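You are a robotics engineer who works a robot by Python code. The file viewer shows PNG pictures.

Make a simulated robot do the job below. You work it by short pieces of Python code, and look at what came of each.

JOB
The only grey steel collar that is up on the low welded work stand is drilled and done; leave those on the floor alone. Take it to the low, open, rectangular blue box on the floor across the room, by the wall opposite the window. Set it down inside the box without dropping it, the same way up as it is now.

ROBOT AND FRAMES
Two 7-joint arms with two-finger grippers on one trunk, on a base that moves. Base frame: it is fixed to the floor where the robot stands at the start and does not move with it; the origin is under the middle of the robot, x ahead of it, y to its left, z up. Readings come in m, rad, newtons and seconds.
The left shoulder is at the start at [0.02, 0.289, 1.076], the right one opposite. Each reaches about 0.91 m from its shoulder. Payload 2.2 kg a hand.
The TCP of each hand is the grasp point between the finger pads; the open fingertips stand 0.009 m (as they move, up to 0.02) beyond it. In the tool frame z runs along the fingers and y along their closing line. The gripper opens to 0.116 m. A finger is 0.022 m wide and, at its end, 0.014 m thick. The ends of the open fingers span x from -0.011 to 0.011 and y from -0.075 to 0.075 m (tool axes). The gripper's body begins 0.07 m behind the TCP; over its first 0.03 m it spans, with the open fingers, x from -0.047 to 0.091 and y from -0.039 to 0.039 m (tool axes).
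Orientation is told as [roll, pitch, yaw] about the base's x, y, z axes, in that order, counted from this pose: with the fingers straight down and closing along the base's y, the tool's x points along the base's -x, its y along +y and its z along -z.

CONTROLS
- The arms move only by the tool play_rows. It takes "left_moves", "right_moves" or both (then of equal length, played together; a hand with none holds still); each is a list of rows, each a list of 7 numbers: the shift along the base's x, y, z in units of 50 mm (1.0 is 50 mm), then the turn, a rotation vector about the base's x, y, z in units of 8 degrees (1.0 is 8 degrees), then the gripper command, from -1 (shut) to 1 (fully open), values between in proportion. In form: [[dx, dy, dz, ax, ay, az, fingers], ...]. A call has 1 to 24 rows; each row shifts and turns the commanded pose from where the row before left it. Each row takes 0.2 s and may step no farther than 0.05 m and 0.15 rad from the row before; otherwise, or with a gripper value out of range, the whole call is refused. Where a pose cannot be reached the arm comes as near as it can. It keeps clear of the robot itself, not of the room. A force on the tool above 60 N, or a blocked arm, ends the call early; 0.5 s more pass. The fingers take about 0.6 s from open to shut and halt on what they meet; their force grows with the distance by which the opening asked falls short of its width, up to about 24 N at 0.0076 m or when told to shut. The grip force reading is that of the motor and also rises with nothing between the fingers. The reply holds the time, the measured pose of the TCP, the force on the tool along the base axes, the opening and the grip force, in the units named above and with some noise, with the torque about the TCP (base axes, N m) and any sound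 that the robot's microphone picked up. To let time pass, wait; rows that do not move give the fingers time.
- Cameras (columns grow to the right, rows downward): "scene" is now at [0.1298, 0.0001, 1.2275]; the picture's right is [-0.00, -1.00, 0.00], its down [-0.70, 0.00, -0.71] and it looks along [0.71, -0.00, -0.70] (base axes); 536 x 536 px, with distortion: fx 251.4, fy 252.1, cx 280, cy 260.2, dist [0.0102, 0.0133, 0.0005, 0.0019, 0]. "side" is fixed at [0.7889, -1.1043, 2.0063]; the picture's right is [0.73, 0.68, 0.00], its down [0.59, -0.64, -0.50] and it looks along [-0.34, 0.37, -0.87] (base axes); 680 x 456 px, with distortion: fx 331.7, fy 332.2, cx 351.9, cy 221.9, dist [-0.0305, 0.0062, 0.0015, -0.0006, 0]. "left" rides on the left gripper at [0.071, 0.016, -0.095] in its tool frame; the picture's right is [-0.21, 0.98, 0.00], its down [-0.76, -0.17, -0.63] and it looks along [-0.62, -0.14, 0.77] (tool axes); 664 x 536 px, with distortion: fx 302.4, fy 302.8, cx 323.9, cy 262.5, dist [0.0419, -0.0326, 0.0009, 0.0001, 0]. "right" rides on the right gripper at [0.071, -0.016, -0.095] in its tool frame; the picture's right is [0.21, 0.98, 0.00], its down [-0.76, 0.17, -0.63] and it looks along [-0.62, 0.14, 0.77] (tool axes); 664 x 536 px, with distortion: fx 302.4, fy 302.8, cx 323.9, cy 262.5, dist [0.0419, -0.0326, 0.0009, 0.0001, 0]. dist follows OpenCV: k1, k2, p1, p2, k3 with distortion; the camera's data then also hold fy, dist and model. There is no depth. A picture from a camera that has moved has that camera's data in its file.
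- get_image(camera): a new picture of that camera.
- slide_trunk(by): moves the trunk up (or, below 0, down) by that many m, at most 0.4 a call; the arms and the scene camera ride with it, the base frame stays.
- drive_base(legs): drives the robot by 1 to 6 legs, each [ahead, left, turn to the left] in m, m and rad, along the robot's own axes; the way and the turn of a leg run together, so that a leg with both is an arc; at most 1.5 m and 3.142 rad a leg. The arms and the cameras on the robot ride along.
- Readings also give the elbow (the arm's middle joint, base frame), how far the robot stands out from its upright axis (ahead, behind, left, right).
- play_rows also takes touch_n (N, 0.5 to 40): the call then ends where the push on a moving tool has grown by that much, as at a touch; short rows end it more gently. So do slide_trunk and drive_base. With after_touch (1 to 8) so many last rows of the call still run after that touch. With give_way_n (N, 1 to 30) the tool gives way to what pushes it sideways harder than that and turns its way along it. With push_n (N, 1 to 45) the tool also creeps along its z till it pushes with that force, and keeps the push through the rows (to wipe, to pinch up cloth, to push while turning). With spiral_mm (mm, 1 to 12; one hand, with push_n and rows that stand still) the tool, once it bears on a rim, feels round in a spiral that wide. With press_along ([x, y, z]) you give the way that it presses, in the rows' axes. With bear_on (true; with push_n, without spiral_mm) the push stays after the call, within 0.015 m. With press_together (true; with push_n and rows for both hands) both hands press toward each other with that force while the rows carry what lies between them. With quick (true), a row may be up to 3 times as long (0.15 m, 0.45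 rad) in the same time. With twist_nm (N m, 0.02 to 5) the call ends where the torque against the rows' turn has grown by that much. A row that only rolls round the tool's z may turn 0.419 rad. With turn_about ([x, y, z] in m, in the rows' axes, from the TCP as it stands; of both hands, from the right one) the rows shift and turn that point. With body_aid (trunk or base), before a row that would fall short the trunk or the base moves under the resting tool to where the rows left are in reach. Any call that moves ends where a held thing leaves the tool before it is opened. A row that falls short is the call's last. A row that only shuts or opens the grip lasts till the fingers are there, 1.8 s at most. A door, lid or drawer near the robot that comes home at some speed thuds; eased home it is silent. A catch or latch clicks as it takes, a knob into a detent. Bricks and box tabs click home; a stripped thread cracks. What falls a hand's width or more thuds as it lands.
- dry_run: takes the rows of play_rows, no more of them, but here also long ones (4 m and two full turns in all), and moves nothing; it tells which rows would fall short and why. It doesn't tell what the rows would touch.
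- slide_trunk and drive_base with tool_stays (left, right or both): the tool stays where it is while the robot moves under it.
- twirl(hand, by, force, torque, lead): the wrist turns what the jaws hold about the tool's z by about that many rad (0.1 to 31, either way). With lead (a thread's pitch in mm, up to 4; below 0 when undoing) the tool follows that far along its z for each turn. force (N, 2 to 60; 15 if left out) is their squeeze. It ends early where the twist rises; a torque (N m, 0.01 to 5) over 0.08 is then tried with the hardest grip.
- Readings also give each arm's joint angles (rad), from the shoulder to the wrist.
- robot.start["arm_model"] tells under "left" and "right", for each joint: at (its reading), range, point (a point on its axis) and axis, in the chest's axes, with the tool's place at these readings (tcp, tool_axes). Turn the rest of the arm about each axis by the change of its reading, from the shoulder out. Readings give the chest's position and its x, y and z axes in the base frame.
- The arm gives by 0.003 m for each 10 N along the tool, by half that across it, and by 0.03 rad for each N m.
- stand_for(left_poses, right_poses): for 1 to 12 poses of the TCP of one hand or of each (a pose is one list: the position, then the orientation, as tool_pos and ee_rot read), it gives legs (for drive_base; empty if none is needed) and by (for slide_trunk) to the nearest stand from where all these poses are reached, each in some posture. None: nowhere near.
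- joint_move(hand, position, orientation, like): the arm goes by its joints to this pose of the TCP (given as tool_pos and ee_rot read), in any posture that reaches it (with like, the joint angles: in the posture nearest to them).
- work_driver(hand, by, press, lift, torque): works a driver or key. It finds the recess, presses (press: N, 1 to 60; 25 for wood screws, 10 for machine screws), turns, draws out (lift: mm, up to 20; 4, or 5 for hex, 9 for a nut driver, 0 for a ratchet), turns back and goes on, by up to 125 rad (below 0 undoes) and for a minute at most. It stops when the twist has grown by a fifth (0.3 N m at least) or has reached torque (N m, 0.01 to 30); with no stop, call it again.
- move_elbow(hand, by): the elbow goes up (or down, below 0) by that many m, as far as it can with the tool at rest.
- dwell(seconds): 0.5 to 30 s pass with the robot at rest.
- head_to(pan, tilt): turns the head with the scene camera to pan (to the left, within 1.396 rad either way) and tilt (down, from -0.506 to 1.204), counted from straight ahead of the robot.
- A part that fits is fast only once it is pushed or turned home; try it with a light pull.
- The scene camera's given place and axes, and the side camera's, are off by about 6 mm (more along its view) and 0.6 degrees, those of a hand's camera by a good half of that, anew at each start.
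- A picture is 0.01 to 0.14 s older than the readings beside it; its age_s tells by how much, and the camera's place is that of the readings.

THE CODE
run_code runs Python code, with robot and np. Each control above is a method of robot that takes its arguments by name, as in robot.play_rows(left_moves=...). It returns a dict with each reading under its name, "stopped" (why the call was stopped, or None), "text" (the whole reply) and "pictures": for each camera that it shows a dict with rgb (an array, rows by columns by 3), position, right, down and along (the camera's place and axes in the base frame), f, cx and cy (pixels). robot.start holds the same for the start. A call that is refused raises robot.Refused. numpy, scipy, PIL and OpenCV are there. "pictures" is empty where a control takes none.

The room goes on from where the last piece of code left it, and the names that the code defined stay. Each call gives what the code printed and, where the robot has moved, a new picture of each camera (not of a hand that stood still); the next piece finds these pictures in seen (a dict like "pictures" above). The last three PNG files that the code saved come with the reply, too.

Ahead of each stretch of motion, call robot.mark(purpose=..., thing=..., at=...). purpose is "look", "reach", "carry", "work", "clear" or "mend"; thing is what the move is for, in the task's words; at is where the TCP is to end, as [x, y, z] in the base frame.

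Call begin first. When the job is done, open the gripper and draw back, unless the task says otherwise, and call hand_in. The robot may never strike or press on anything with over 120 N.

Request:
begin()

```text
The code runs in /workdir/runs/start0.
clock: 0.0
left_tool_pos: [0.4348, 0.1876, 0.6657]
left_ee_rot: [-0.001, 0.002, 0.001]
left_wrist_force: [-0.1, -0.6, -1.0]
left_wrist_torque: [0.0, 0.0, 0.0]
left_width: 0.1146
left_grasp_force: 0.0
left_joint angles: [2.011, -0.129, 0.175, 1.864, -0.634, -0.176, 0.817]
left_elbow: [0.3621, 0.2343, 1.2022]
right_tool_pos: [0.4337, -0.1901, 0.7374]
right_ee_rot: [0.002, 0.002, 0.001]
right_wrist_force: [0.3, 0.0, 1.7]
right_wrist_torque: [0.02, -0.01, 0.01]
right_width: 0.1144
right_grasp_force: 0.0
right_joint angles: [2.222, -0.197, 0.134, 1.97, 0.042, -0.234, 0.197]
right_elbow: [0.3207, -0.2124, 1.2697]
trunk travel left (down, up): [-0.22, 0.27]
robot x, y, heading: [0.0037, 0.001, 0.008]
stands out: [0.491, 0.274, 0.353, 0.356]
chest position: [0.0047, -0.0001, 1.0764]
chest axes: [[1.0, 0.0, -0.0044], [0.0, 1.0, -0.0001], [0.0044, 0.0001, 1.0]]
head pan, tilt: [-0.002, 0.771]
at 0 s; pictures: scene, right, left, side
```

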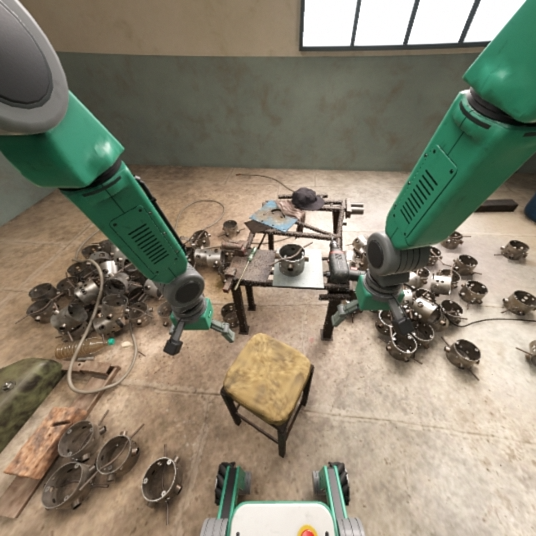

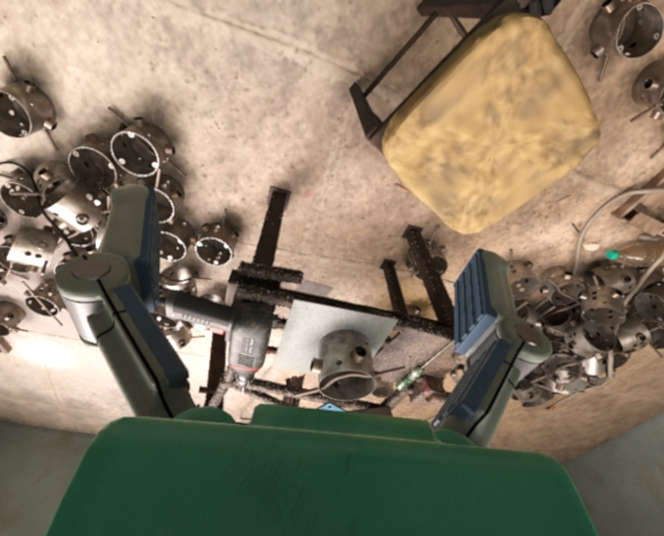

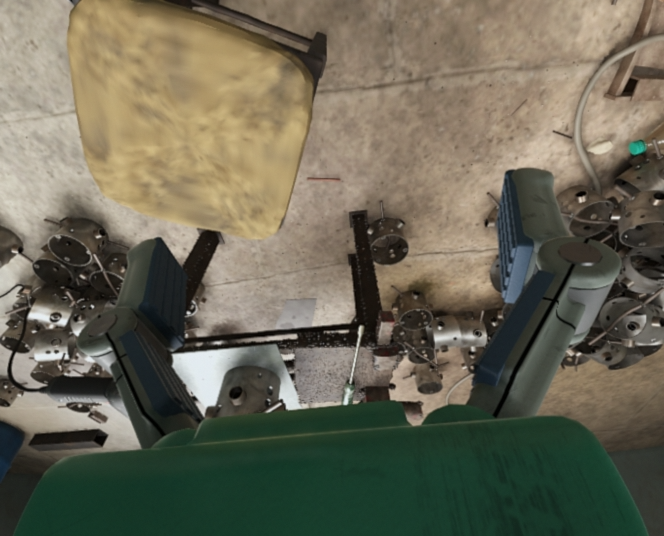

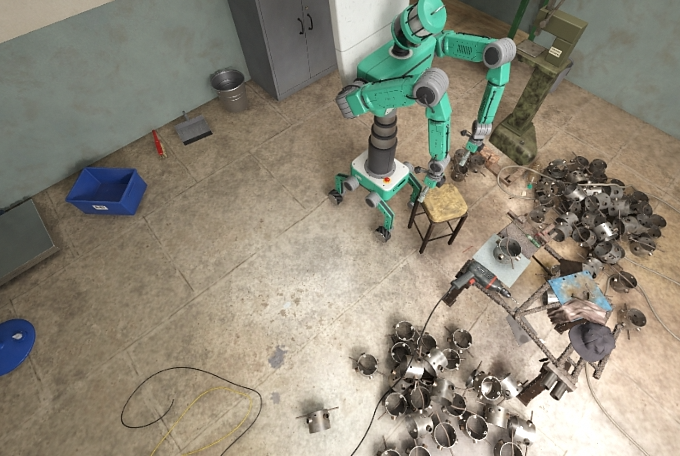

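```python
import cv2, json
from PIL import Image
st=robot.start
print(st.keys())
for k,p in st['pictures'].items():
    print(k,{a:(b if a!='rgb' else b.shape) for a,b in p.items()})
print(json.dumps(st['arm_model'],default=lambda o:np.array(o).tolist()))
def crop(p,box,s,name):
    im=Image.fromarray(np.asarray(p['rgb']).astype(np.uint8)).crop(box)
    im=im.resize((im.width*s,im.height*s),Image.BICUBIC); im.save(name)
P0=st['pictures']
crop(P0['scene'],(210,170,380,340),6,'a.png')
crop(P0['side'],(430,190,630,390),5,'b.png')
crop(P0['right'],(220,260,460,430),5,'c.png')
```

```text
dict_keys(['stopped', 'text', 'clock', 'left_tool_pos', 'left_ee_rot', 'left_wrist_force', 'left_wrist_torque', 'left_width', 'left_grasp_force', 'left_joint angles', 'left_elbow', 'right_tool_pos', 'right_ee_rot', 'right_wrist_force', 'right_wrist_torque', 'right_width', 'right_grasp_force', 'right_joint angles', 'right_elbow', 'trunk travel left (down, up)', 'robot x, y, heading', 'stands out', 'chest position', 'chest axes', 'head pan, tilt', 'pictures', 'arm_model'])
scene {'position': array([1.2980e-01, 1.0000e-04, 1.2275e+00]), 'right': array([-1.1e-03, -1.0e+00,  1.0e-04]), 'down': array([-7.009e-01,  7.000e-04, -7.133e-01]), 'along': array([ 0.7133, -0.0008, -0.7009]), 'f': 251.4, 'cx': 280.0, 'cy': 260.2, 'fy': 252.1, 'dist': array([0.0102, 0.0133, 0.0005, 0.0019, 0.    ]), 'model': 'radial', 'age_s': 0.018, 'rgb': (536, 536, 3)}
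right {'position': array([ 0.3634, -0.2067,  0.8319]), 'right': array([-2.131e-01,  9.770e-01, -1.000e-04]), 'down': array([0.7574, 0.1653, 0.6318]), 'along': array([ 0.6172,  0.1345, -0.7752]), 'f': 302.4, 'cx': 323.9, 'cy': 262.5, 'fy': 302.8, 'dist': array([ 0.0419, -0.0326,  0.0009,  0.0001,  0.    ]), 'model': 'radial', 'age_s': 0.015, 'rgb': (536, 664, 3)}
left {'position': array([0.3638, 0.2034, 0.7621]), 'right': array([2.162e-01, 9.764e-01, 5.000e-04]), 'down': array([ 0.7562, -0.1677,  0.6325]), 'along': array([ 0.6176, -0.1364, -0.7746]), 'f': 302.4, 'cx': 323.9, 'cy': 262.5, 'fy': 302.8, 'dist': array([ 0.0419, -0.0326,  0.0009,  0.0001,  0.    ]), 'model': 'radial', 'age_s': 0.045, 'rgb': (536, 664, 3)}
side {'position': array([ 0.7889, -1.1043,  2.0063]), 'right': array([0.7343, 0.6788, 0.    ]), 'down': array([ 0.5874, -0.6354, -0.5012]), 'along': array([-0.3402,  0.368 , -0.8653]), 'f': 331.7, 'cx': 351.9, 'cy': 221.9, 'fy': 332.2, 'dist': array([-0.0305,  0.0062,  0.0015, -0.0006,  0.    ]), 'model': 'radial', 'age_s': 0.091, 'rgb': (456, 680, 3)}
{"left": {"at": [2.01149, -0.12881, 0.17436, 1.86436, -0.63355, -0.17575, 0.81647], "range": [[-1.15192, 2.96706], [-0.40143, 2.56563], [-2.56563, 2.56563], [0.03491, 2.51327], [-2.86234, 2.86234], [-2.00713, 2.00713], [-3.00197, 3.00197]], "point": [[0.0152, 0.2155, 0.0011], [0.0152, 0.2885, 0.0011], [0.113, 0.2744, 0.0478], [0.3537, 0.2364, 0.1285], [0.3978, 0.2173, 0.0273], [0.427, 0.1882, -0.1974], [0.4274, 0.1882, -0.2524]], "axis": [[0.0, -1.0, -0.0001], [-0.4305, -0.0001, 0.9026], [-0.8951, 0.1284, -0.427], [0.1888, 0.9767, -0.102], [-0.1276, 0.1274, 0.9836], [-0.7286, -0.6849, -0.0058], [-0.0079, -0.0001, 1.0]], "slides": [false, false, false, false, false, false, false], "tcp": [0.4286, 0.1882, -0.405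], "tool_axes": [[-1.0, -0.0002, -0.0079], [-0.0002, 1.0, 0.0001], [0.0079, 0.0001, -1.0]]}, "right": {"at": [2.22093, -0.19705, 0.13491, 1.9696, 0.04154, -0.2337, 0.19775], "range": [[-1.15192, 2.96706], [-0.40143, 2.56563], [-2.56563, 2.56563], [0.03491, 2.51327], [-2.86234, 2.86234], [-2.00713, 2.00713], [-3.00197, 3.00197]], "point": [[0.0152, -0.2157, 0.0011], [0.0152, -0.2887, 0.0011], [0.1002, -0.2673, 0.0663], [0.3166, -0.2133, 0.1933], [0.3713, -0.2011, 0.0964], [0.4249, -0.1907, -0.1255], [0.4253, -0.1907, -0.1805]], "axis": [[0.0, -1.0, -0.0001], [0.6088, 0.0001, -0.7933], [0.7779, 0.1958, 0.5971], [-0.2359, 0.9717, -0.0113], [0.2345, 0.0456, -0.971], [0.1965, -0.9805, 0.0014], [0.0077, 0.0001, -1.0]], "slides": [false, false, false, false, false, false, false], "tcp": [0.4265, -0.1907, -0.3331], "tool_axes": [[-1.0, 0.0, -0.0077], [0.0, 1.0, 0.0001], [0.0077, 0.0001, -1.0]]}}
at 0 s; pictures: a.png, b.png, c.png
```

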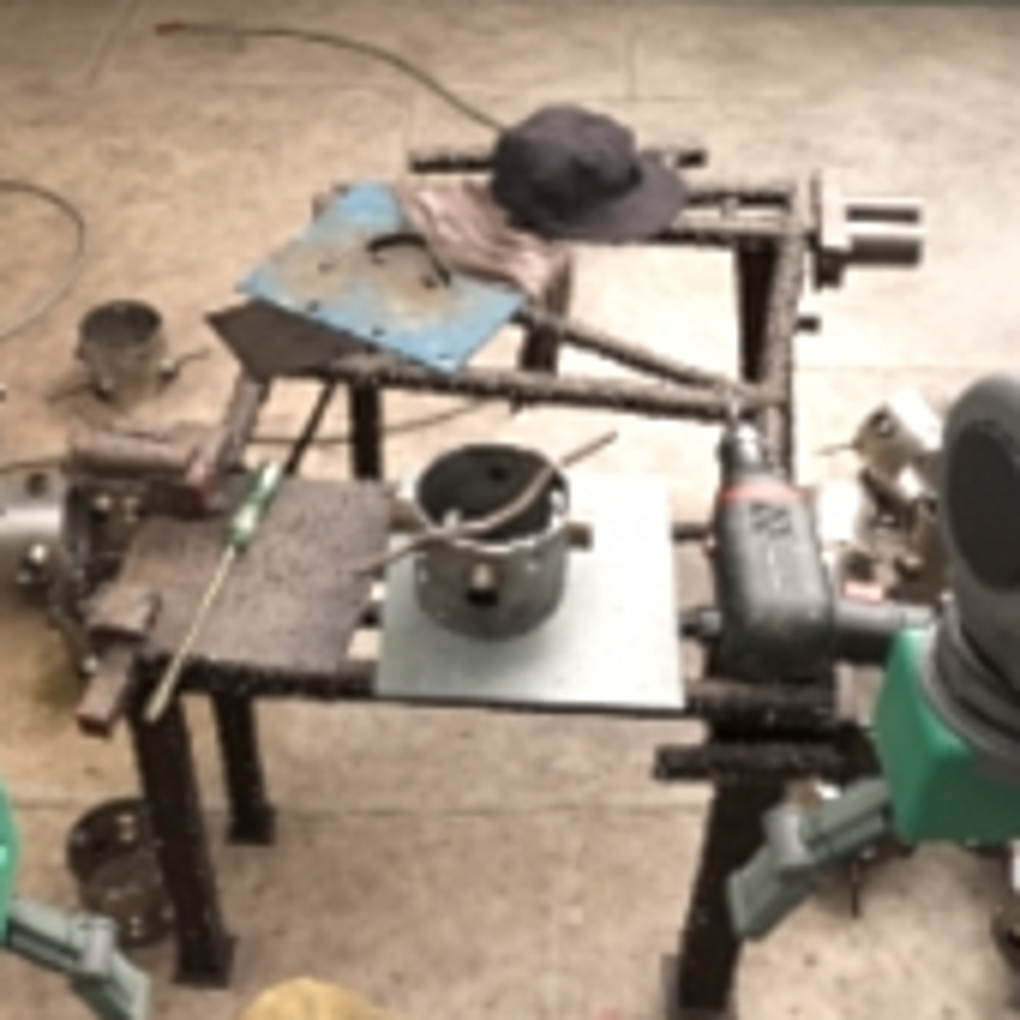

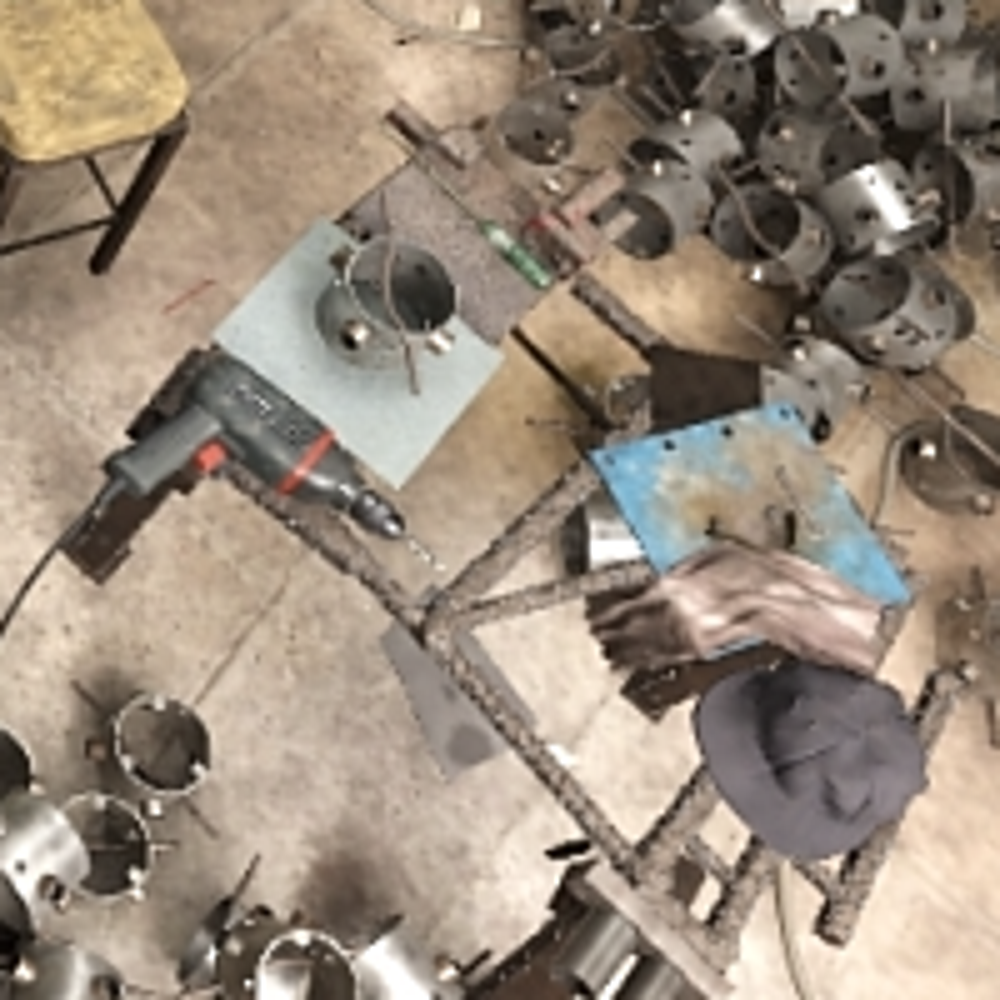

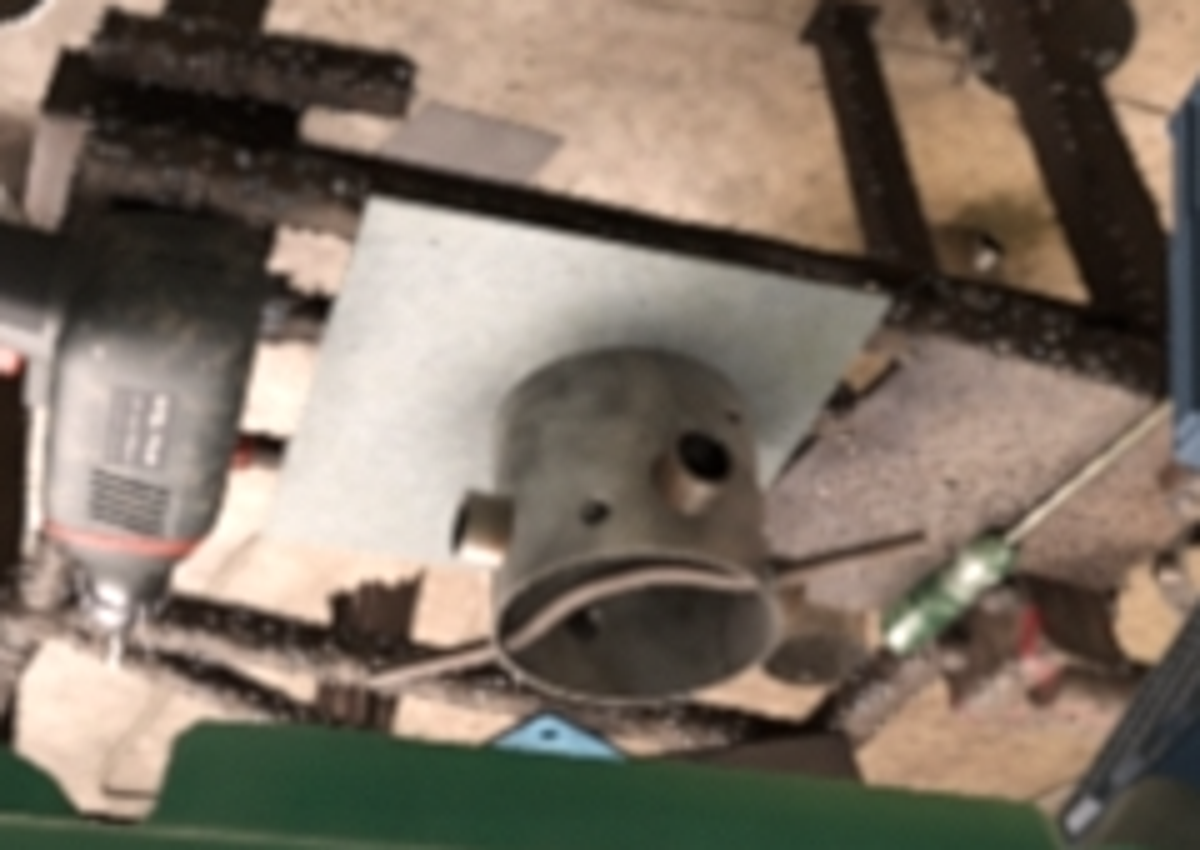

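```python
def K(p): return np.array([[p['f'],0,p['cx']],[0,p['fy'],p['cy']],[0,0,1.]])
def Rc(p): return np.array([p['right'],p['down'],p['along']])
def ray(p,u,v):
    n=cv2.undistortPointsIter(np.array([[[u,v]]],float),K(p),np.array(p['dist'],float),None,None,(3,50,1e-9))[0,0]
    d=Rc(p).T@np.array([n[0],n[1],1]); return np.array(p['position'],float),d/np.linalg.norm(d)
def onz(p,u,v,z):
    o,d=ray(p,u,v); return o+d*(z-o[2])/d[2]
def tri(*obs):
    A=np.zeros((3,3));b=np.zeros(3);rs=[ray(*o) for o in obs]
    for o,d in rs:
        M=np.eye(3)-np.outer(d,d);A+=M;b+=M@o
    x=np.linalg.solve(A,b)
    return x.round(4),[round(float(np.linalg.norm(np.cross(x-o,d))),4) for o,d in rs]
def proj(p,X):
    X=np.atleast_2d(X).astype(float); c=(X-p['position'])@Rc(p).T
    return cv2.projectPoints(c,np.zeros(3),np.zeros(3),K(p),np.array(p['dist'],float))[0][:,0]
def un(box,s,x,y): return (box[0]+(x+.5)/s-.5, box[1]+(y+.5)/s-.5)
A=lambda x,y:(P0['scene'],*un((210,170),6,x,y))
B=lambda x,y:(P0['side'],*un((430,190),5,x,y))
C=lambda x,y:(P0['right'],*un((220,260),5,x,y))
print('rim c',tri(A(492,496),B(402,287),C(638,627)))
print('rod far',tri(A(617,435),B(416,392),C(372,683)))
print('rod near',tri(A(355,571),B(383,192),C(922,537)))
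print('plate near right',tri(A(683,708),B(213,338),C(370,197)))
print('plate near left',tri(A(378,695),B(325,218),C(890,297)))
print('plate far right',tri(A(667,477),B(398,488),C(263,540)))
print('stub right',tri(A(590,537),B(352,337),C(458,527)))
crop(P0['side'],(0,100,240,300),5,'a.png')
crop(P0['side'],(310,120,530,280),5,'b.png')
crop(P0['scene'],(180,300,400,536),4,'c.png')
```

```text
rim c (array([ 0.8824, -0.0488,  0.5324]), [0.001, 0.0015, 0.0005])
rod far (array([ 0.9481, -0.1395,  0.531 ]), [0.0006, 0.0005, 0.0004])
rod near (array([0.8154, 0.0409, 0.525 ]), [0.0037, 0.0027, 0.0012])
plate near right (array([ 0.7712, -0.1741,  0.4432]), [0.0006, 0.0015, 0.0018])
plate near left (array([0.7839, 0.0309, 0.4416]), [0.0016, 0.0008, 0.0018])
plate far right (array([ 0.9941, -0.189 ,  0.4487]), [0.0009, 0.0003, 0.0009])
stub right (array([ 0.8735, -0.1171,  0.5056]), [0.0023, 0.0022, 0.0032])
at 0 s; pictures: a.png, b.png, c.png
```

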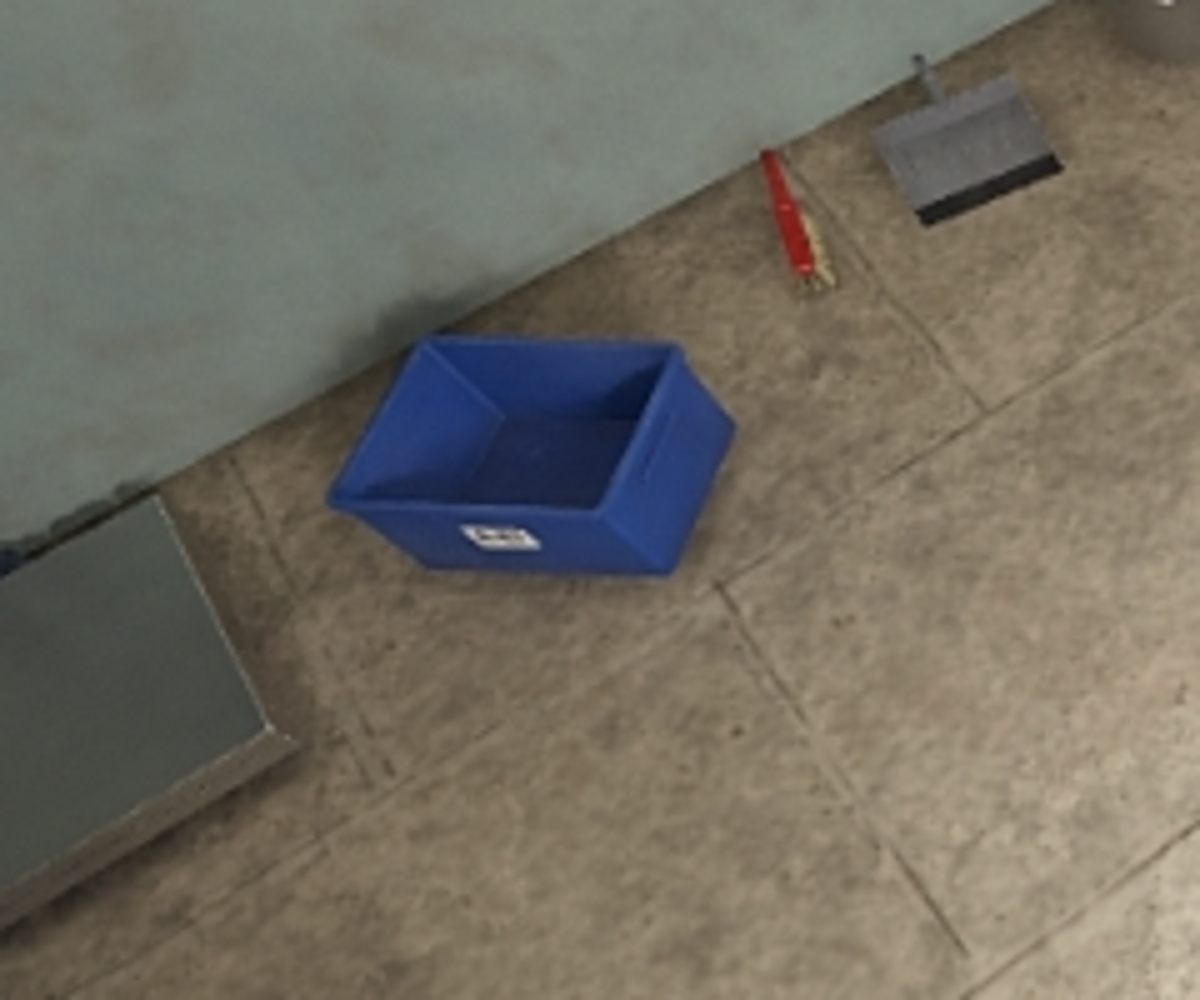

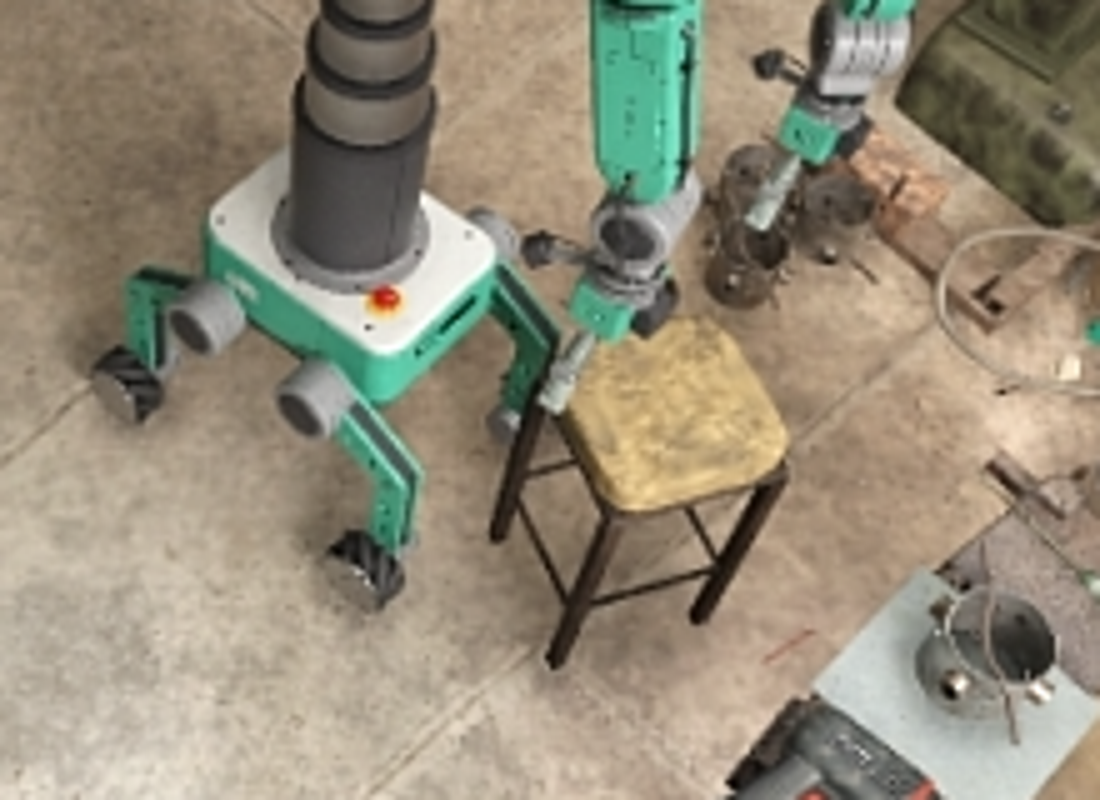

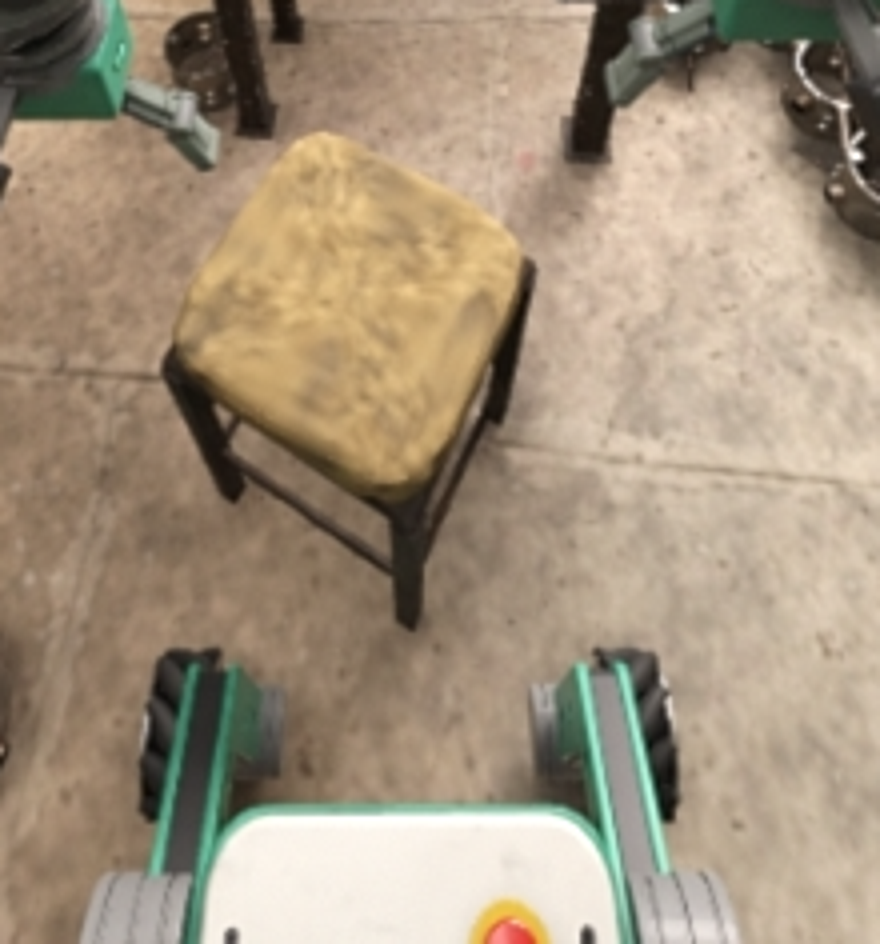

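```python
D=lambda x,y:(P0['side'],*un((0,100),5,x,y))
E=lambda x,y:(P0['side'],*un((310,120),5,x,y))
F=lambda x,y:(P0['scene'],*un((180,300),4,x,y))
print('box floor corners',[onz(*D(*q),0).round(3) for q in [(428,568),(668,575),(737,425)]])
for z in (0.14,0.16,0.18,0.2,.22):
    print(z,[onz(*D(*q),z).round(3)[:2] for q in [(328,503),(603,517),(682,345),(425,335)]])
print('wall',[onz(*D(*q),0).round(3) for q in [(200,462),(560,265),(1040,10)]])
print('stool feet',[onz(*F(*q),0).round(3) for q in [(408,627),(232,500),(494,421)]],[onz(*E(*q),0).round(3) for q in [(497,540),(555,667),(699,622)]])
print('stool top',tri(F(527,262),E(613,515)),tri(F(408,510),E(545,385)))
print('wheels',[onz(*F(*q),0.05).round(3) for q in [(180,650),(635,650),(140,740),(680,740)]])
print('stand feet',[onz(*F(*q),0).round(3) for q in [(255,135),(585,160)]])
# floor map
def fmap(p,x0,x1,y0,y1,z=0,s=300):
    xs=np.arange(x1,x0,-1/s);ys=np.arange(y1,y0,-1/s)
    X,Y=np.meshgrid(xs,ys,indexing='ij');pts=np.c_[X.ravel(),Y.ravel(),np.full(X.size,z)]
    c=(pts-p['position'])@Rc(p).T; zc=np.maximum(c[:,2],1e-3);x=c[:,0]/zc;y=c[:,1]/zc;r2=x*x+y*y;k1,k2,p1,p2,k3=p['dist']
    f=1+k1*r2+k2*r2*r2;u=(x*f+2*p1*x*y+p2*(r2+2*x*x))*p['f']+p['cx'];v=(y*f+p1*(r2+2*y*y)+2*p2*x*y)*p['fy']+p['cy']
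    u[r2>3]=-10
    im=cv2.remap(np.asarray(p['rgb']).astype(np.uint8),u.reshape(X.shape).astype('f4'),v.reshape(X.shape).astype('f4'),cv2.INTER_CUBIC)
    return im
def grid(im,x0,x1,y0,y1,s,st):
    im=im.copy()
    for x in np.arange(np.ceil(x0/st)*st,x1,st):
        r=int((x1-x)*s);cv2.line(im,(0,r),(im.shape[1],r),(0,255,255),1);cv2.putText(im,'x%.2f'%x,(2,r-2),0,.4,(255,0,0),1)
    for y in np.arange(np.ceil(y0/st)*st,y1,st):
        c=int((y1-y)*s);cv2.line(im,(c,0),(c,im.shape[0]),(0,255,255),1);cv2.putText(im,'y%.2f'%y,(c+2,12),0,.4,(255,0,0),1)
    return im
Image.fromarray(grid(fmap(P0['side'],-2.2,1.5,-2.2,1.2),-2.2,1.5,-2.2,1.2,300,.5)).save('a.png')
Image.fromarray(grid(fmap(P0['scene'],-0,1.5,-1.1,.9,s=500),0,1.5,-1.1,.9,500,.25)).save('b.png')
for hand in ('right','left'):
  for pitch in (0,-.3,-.5):
    print(hand,pitch,robot.stand_for(**{hand+'_poses':[[0.86,-0.06,0.51,0,pitch,0],[0.86,-0.06,0.62,0,pitch,0]]})['text'])
```

```text
box floor corners [array([-1.465, -1.503,  0.   ]), array([-1.193, -1.269,  0.   ]), array([-1.36 , -1.063,  0.   ])]
0.14 [array([-1.516, -1.524]), array([-1.207, -1.272]), array([-1.402, -1.046]), array([-1.706, -1.296])]
0.16 [array([-1.491, -1.519]), array([-1.186, -1.27 ]), array([-1.379, -1.047]), array([-1.68 , -1.294])]
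0.18 [array([-1.467, -1.515]), array([-1.164, -1.268]), array([-1.355, -1.047]), array([-1.653, -1.292])]
0.2 [array([-1.442, -1.51 ]), array([-1.143, -1.267]), array([-1.332, -1.048]), array([-1.626, -1.29 ])]
0.22 [array([-1.417, -1.506]), array([-1.121, -1.265]), array([-1.308, -1.048]), array([-1.599, -1.288])]
wall [array([-1.912, -1.658,  0.   ]), array([-1.87 , -1.094,  0.   ]), array([-1.794, -0.214,  0.   ])]
stool feet [array([ 0.301, -0.005,  0.   ]), array([0.404, 0.177, 0.   ]), array([ 0.477, -0.101,  0.   ])] [array([ 0.322, -0.016,  0.   ]), array([ 0.497, -0.116,  0.   ]), array([0.6 , 0.07, 0.  ])]
stool top (array([ 0.4878, -0.1063,  0.3807]), [0.0011, 0.0011]) (array([ 0.3172, -0.0042,  0.3616]), [0.0002, 0.0002])
wheels [array([0.278, 0.204, 0.05 ]), array([ 0.279, -0.212,  0.05 ]), array([0.219, 0.228, 0.05 ]), array([ 0.22, -0.24,  0.05])]
stand feet [array([0.82 , 0.196, 0.   ]), array([ 0.784, -0.242,  0.   ])]
right 0 legs: [[0.075, 0.15, 0.0], [0.0, 0.0, 1.047]]
by: -0.2
right -0.3 legs: [[0.0, 0.0, 1.047]]
by: -0.2
right -0.5 legs: [[0.0, 0.0, 1.047]]
by: -0.2
left 0 legs: [[0.375, -0.375, 0.0]]
by: -0.1
left -0.3 legs: [[0.15, -0.225, 0.0], [0.0, 0.0, -0.524]]
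by: -0.1
left -0.5 legs: [[0.15, -0.225, 0.0], [0.0, 0.0, -0.524]]
by: -0.1
at 0 s; pictures: scene, side, a.png, b.png
```

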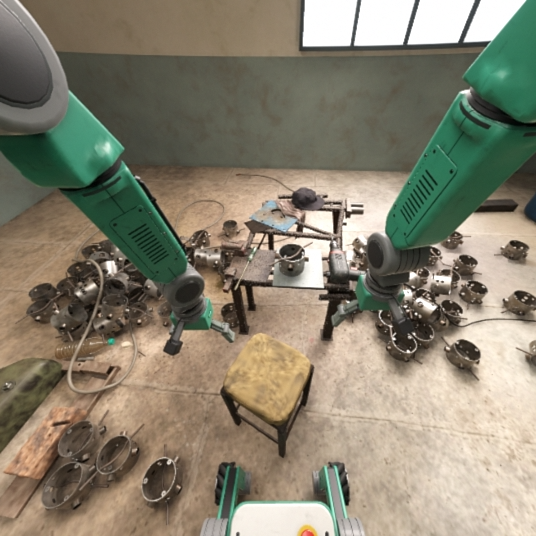

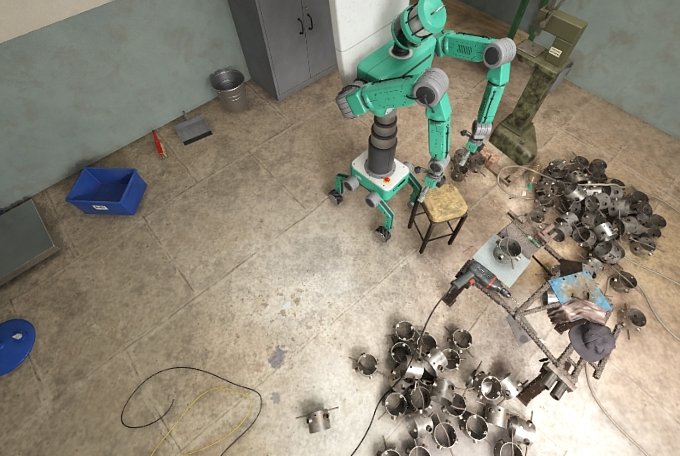

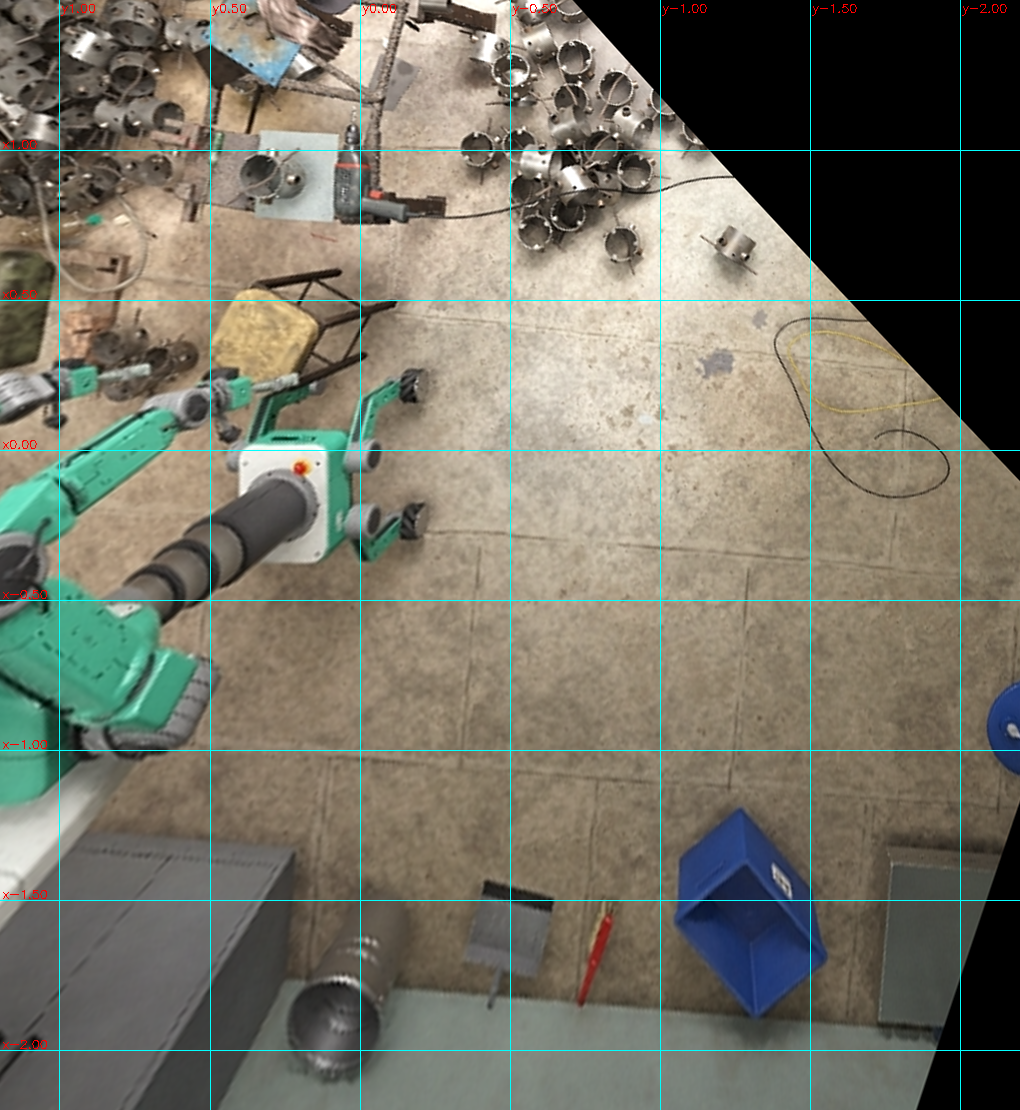

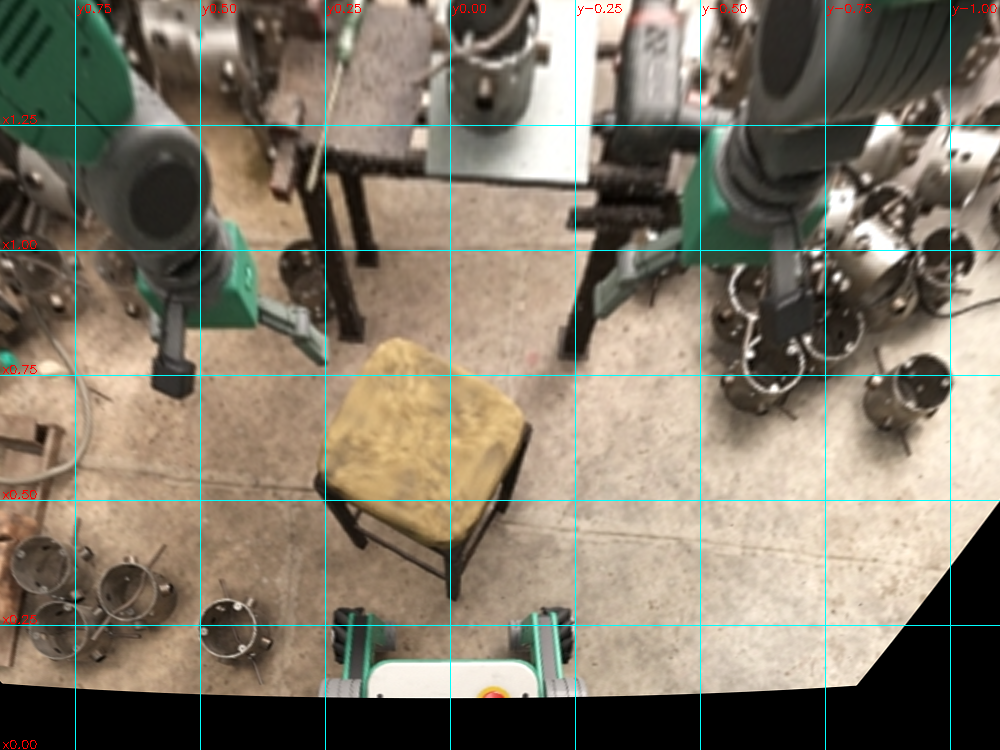

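```python
def avg(cam,n=6):
    ps=[robot.get_image(camera=cam)['pictures'][cam] for _ in range(n)]
    p=dict(ps[-1]); p['rgb']=np.mean([np.asarray(q['rgb'],float) for q in ps],0); return p
P1={c:avg(c,4) for c in ('scene','right','left','side')}
def circ(c,r,z,n=90):
    t=np.linspace(0,2*np.pi,n,endpoint=False);return np.c_[c[0]+r*np.cos(t),c[1]+r*np.sin(t),np.full(n,z)]
def over(p,box,s,name,sets=(),gamma=1):
    a=(255*(np.clip(np.asarray(p['rgb'],float),0,255)/255)**gamma).astype(np.uint8)
    im=np.array(Image.fromarray(a).crop(box).resize(((box[2]-box[0])*s,(box[3]-box[1])*s),Image.LANCZOS))
    for i,X in enumerate(sets):
        for u,v in proj(p,X):
            cv2.circle(im,(int(round((u-box[0]+.5)*s-.5)),int(round((v-box[1]+.5)*s-.5))),1,[(255,0,0),(0,255,0),(0,0,255),(255,0,255)][i%4],-1)
    Image.fromarray(im).save(name)
c0=(0.8824,-0.0488)
S=[circ(c0,.053,.5324),circ(c0,.053,.445)]
over(P1['scene'],(262,232,322,284),16,'a.png',S,.8)
over(P1['right'],(285,320,415,410),9,'b.png',S,.8)
over(P1['side'],(480,222,535,275),16,'c.png',S,.8)
```

```text
at 0 s; pictures: a.png, b.png, c.png
```

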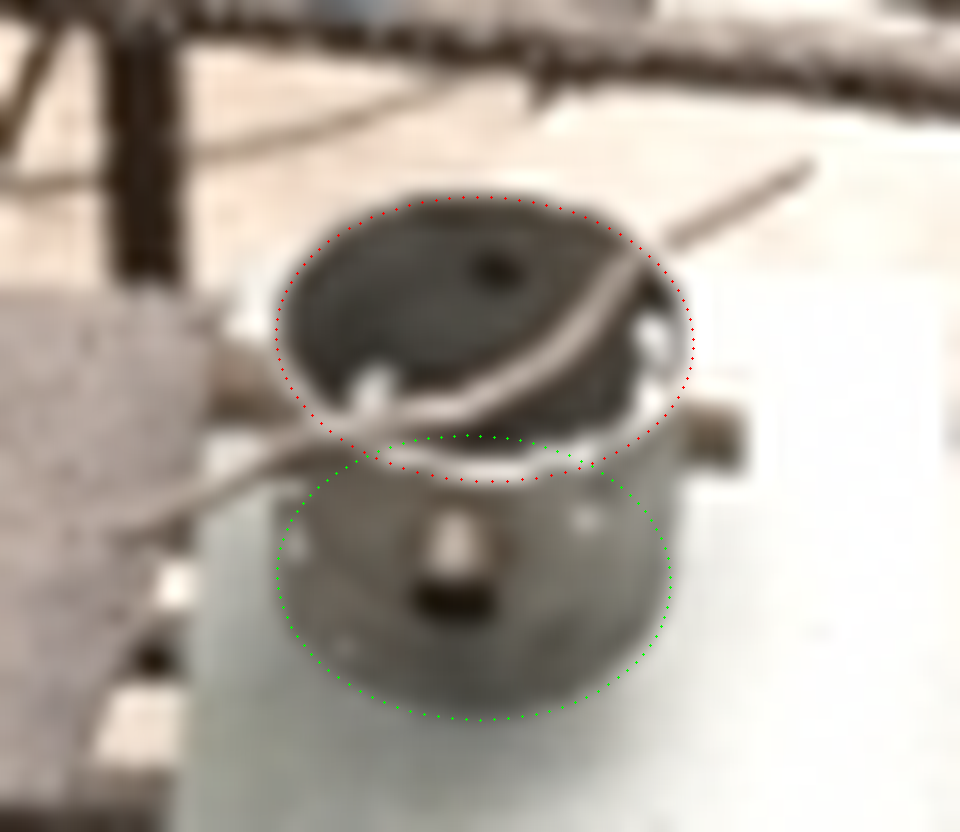

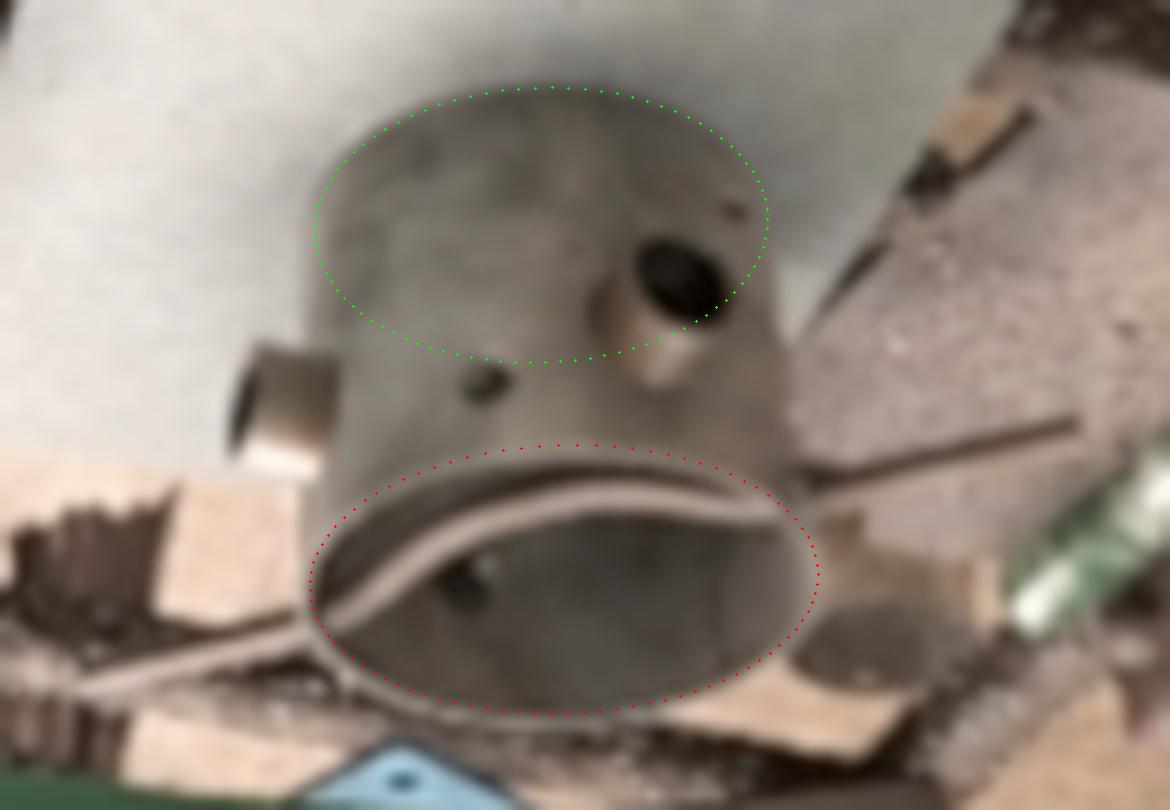

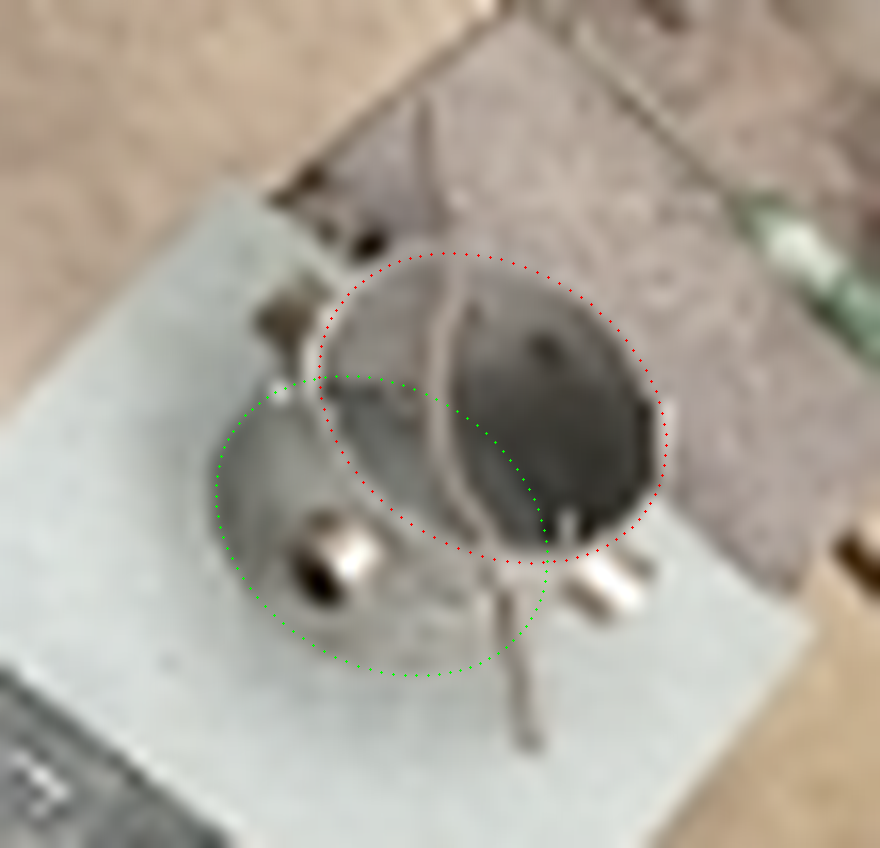

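```python
def R2(a): return np.array([[np.cos(a),-np.sin(a)],[np.sin(a),np.cos(a)]])
def leg_to(p,q):
    th=q[2]-p[2]; d=R2(-p[2]-th/2)@(np.array(q[:2])-np.array(p[:2]))
    if abs(th)>1e-6: d=d*(th/2)/np.sin(th/2)
    return [float(d[0]),float(d[1]),float(th)]
def sim(p,legs,arc=True,n=60):
    p=np.array(p,float);out=[p.copy()]
    for l in legs:
        h0=p[2]
        for i in range(n):
            p[:2]+=R2(p[2]+l[2]/n/2 if arc else h0)@np.array(l[:2])/n;p[2]+=l[2]/n;out.append(p.copy())
    return np.array(out)
def clear(p,pt):
    q=np.abs(R2(-p[2])@(np.array(pt)-p[:2]))
    d1=np.hypot(max(q[0]-.278,0),max(abs(q[1]-.18)-.06,0)); d2=np.hypot(max(q[0]-.19,0),max(q[1]-.2,0))
    return min(d1,d2)
obs={'stool1':(0.301,-0.005),'stool2':(0.48,-0.115),'stool12':(.39,-.06),'col1':(0.655,-0.68),'col2':(0.66,-0.56),'col3':(0.58,-0.91),'colL':(0.13,0.38),'colL2':(.25,.35)}
W=[(0,0,0),(-0.09,-0.29,0),(0.14,-0.41,-np.pi/4)]
legs=[leg_to(a,b) for a,b in zip(W,W[1:])];print(legs)
for arc in (True,False):
    T=sim(W[0],legs,arc);print(T[-1].round(3),{k:round(min(clear(p,v) for p in T),3) for k,v in obs.items()})
```

```text
[[-0.09, -0.29, 0.0], [0.26517756306660645, -0.02344634508551582, -0.7853981633974483]]
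[ 0.14  -0.41  -0.785] {'stool1': np.float64(0.059), 'stool2': np.float64(0.135), 'stool12': np.float64(0.109), 'col1': np.float64(0.277), 'col2': np.float64(0.197), 'col3': np.float64(0.394), 'colL': np.float64(0.14), 'colL2': np.float64(0.11)}
[ 0.175 -0.313 -0.785] {'stool1': np.float64(0.059), 'stool2': np.float64(0.112), 'stool12': np.float64(0.091), 'col1': np.float64(0.323), 'col2': np.float64(0.239), 'col3': np.float64(0.43), 'colL': np.float64(0.14), 'colL2': np.float64(0.11)}
at 0 s; pictures: none, as the robot has not moved
```

```python
robot.mark(purpose='reach',thing='grey steel collar on the work stand',at=[0.882,-0.049,0.51])
r=robot.drive_base(legs=legs);print(r['text'])
```

```text
clock: 4.3
left_tool_pos: [0.5914, -0.5742, 0.6661]
left_ee_rot: [0.001, 0.001, -0.765]
left_wrist_force: [-0.5, -0.1, -0.4]
left_wrist_torque: [0.01, -0.01, -0.01]
left_width: 0.1146
left_grasp_force: 0.0
left_joint angles: [2.011, -0.127, 0.175, 1.864, -0.634, -0.178, 0.815]
left_elbow: [0.5701, -0.4872, 1.2028]
right_tool_pos: [0.3276, -0.8447, 0.7374]
right_ee_rot: [0.001, 0.002, -0.767]
right_wrist_force: [0.0, 0.5, 0.6]
right_wrist_torque: [-0.01, 0.0, -0.02]
right_width: 0.1144
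right_grasp_force: 0.0
right_joint angles: [2.222, -0.197, 0.134, 1.97, 0.042, -0.234, 0.197]
right_elbow: [0.2322, -0.7852, 1.2686]
trunk travel left (down, up): [-0.22, 0.27]
robot x, y, heading: [0.1463, -0.4086, -0.768]
stands out: [0.491, 0.306, 0.353, 0.356]
chest position: [0.1516, -0.4114, 1.0755]
chest axes: [[0.7203, -0.6936, -0.0045], [0.6936, 0.7203, -0.0001], [0.0033, -0.0031, 1.0]]
head pan, tilt: [-0.002, 0.771]
at 4 s; pictures: scene, right, left, side
```

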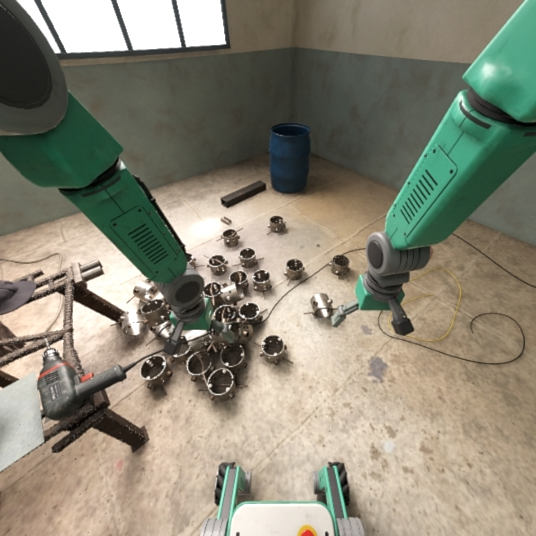

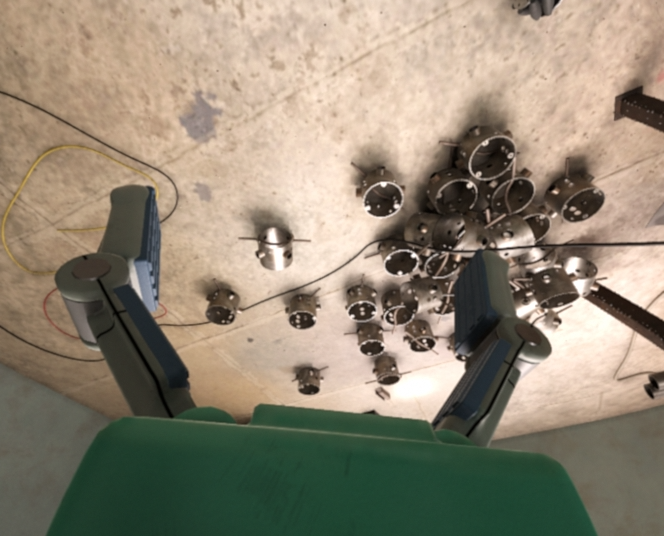

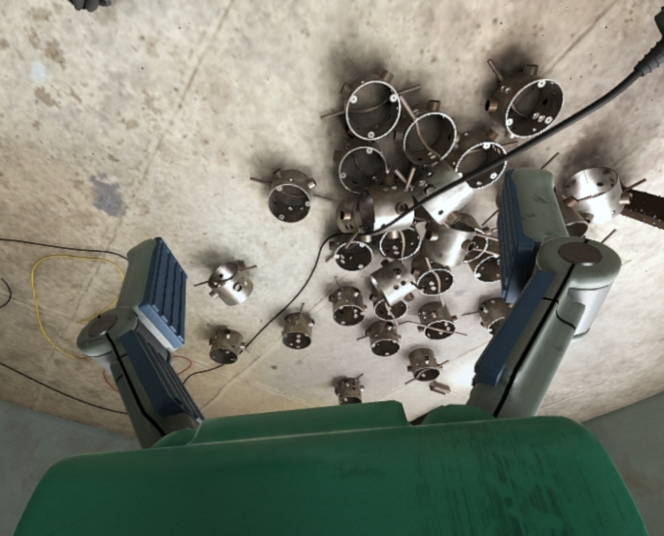

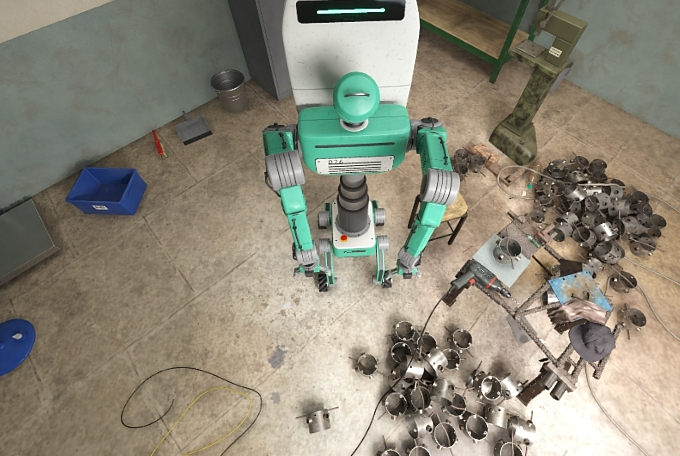

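```python
from scipy.spatial.transform import Rotation as Rot
def prof(n):
    # eased shares for n rows
    w=np.ones(n)
    if n>=6: w[0]=w[-1]=.35;w[1]=w[-2]=.75
    elif n>=3: w[0]=w[-1]=.55
    return w/w.sum()
def rows(d,rv=(0,0,0),g=1,step=.045,astep=.13):
    d=np.array(d,float);rv=np.array(rv,float)
    for n in range(1,25):
        w=prof(n)
        if w.max()*np.linalg.norm(d)<=step and w.max()*np.linalg.norm(rv)<=astep: break
    return [[*map(float,d*k/.05),*map(float,np.degrees(rv*k)/8),g] for k in w]
def dr(cur,tgt): return (Rot.from_euler('xyz',tgt)*Rot.from_euler('xyz',cur).inv()).as_rotvec()
yawG=np.radians(-53)
pre=np.array([0.8824,-0.0488,0.60])
m1=rows(pre-r['left_tool_pos'],dr(r['left_ee_rot'],[0,0,yawG]))
print(len(m1))
print(robot.dry_run(left_moves=m1+rows([0,0,-.10]))['text'])
```

```text
16
every row is in reach
at 4 s; pictures: scene, side
```

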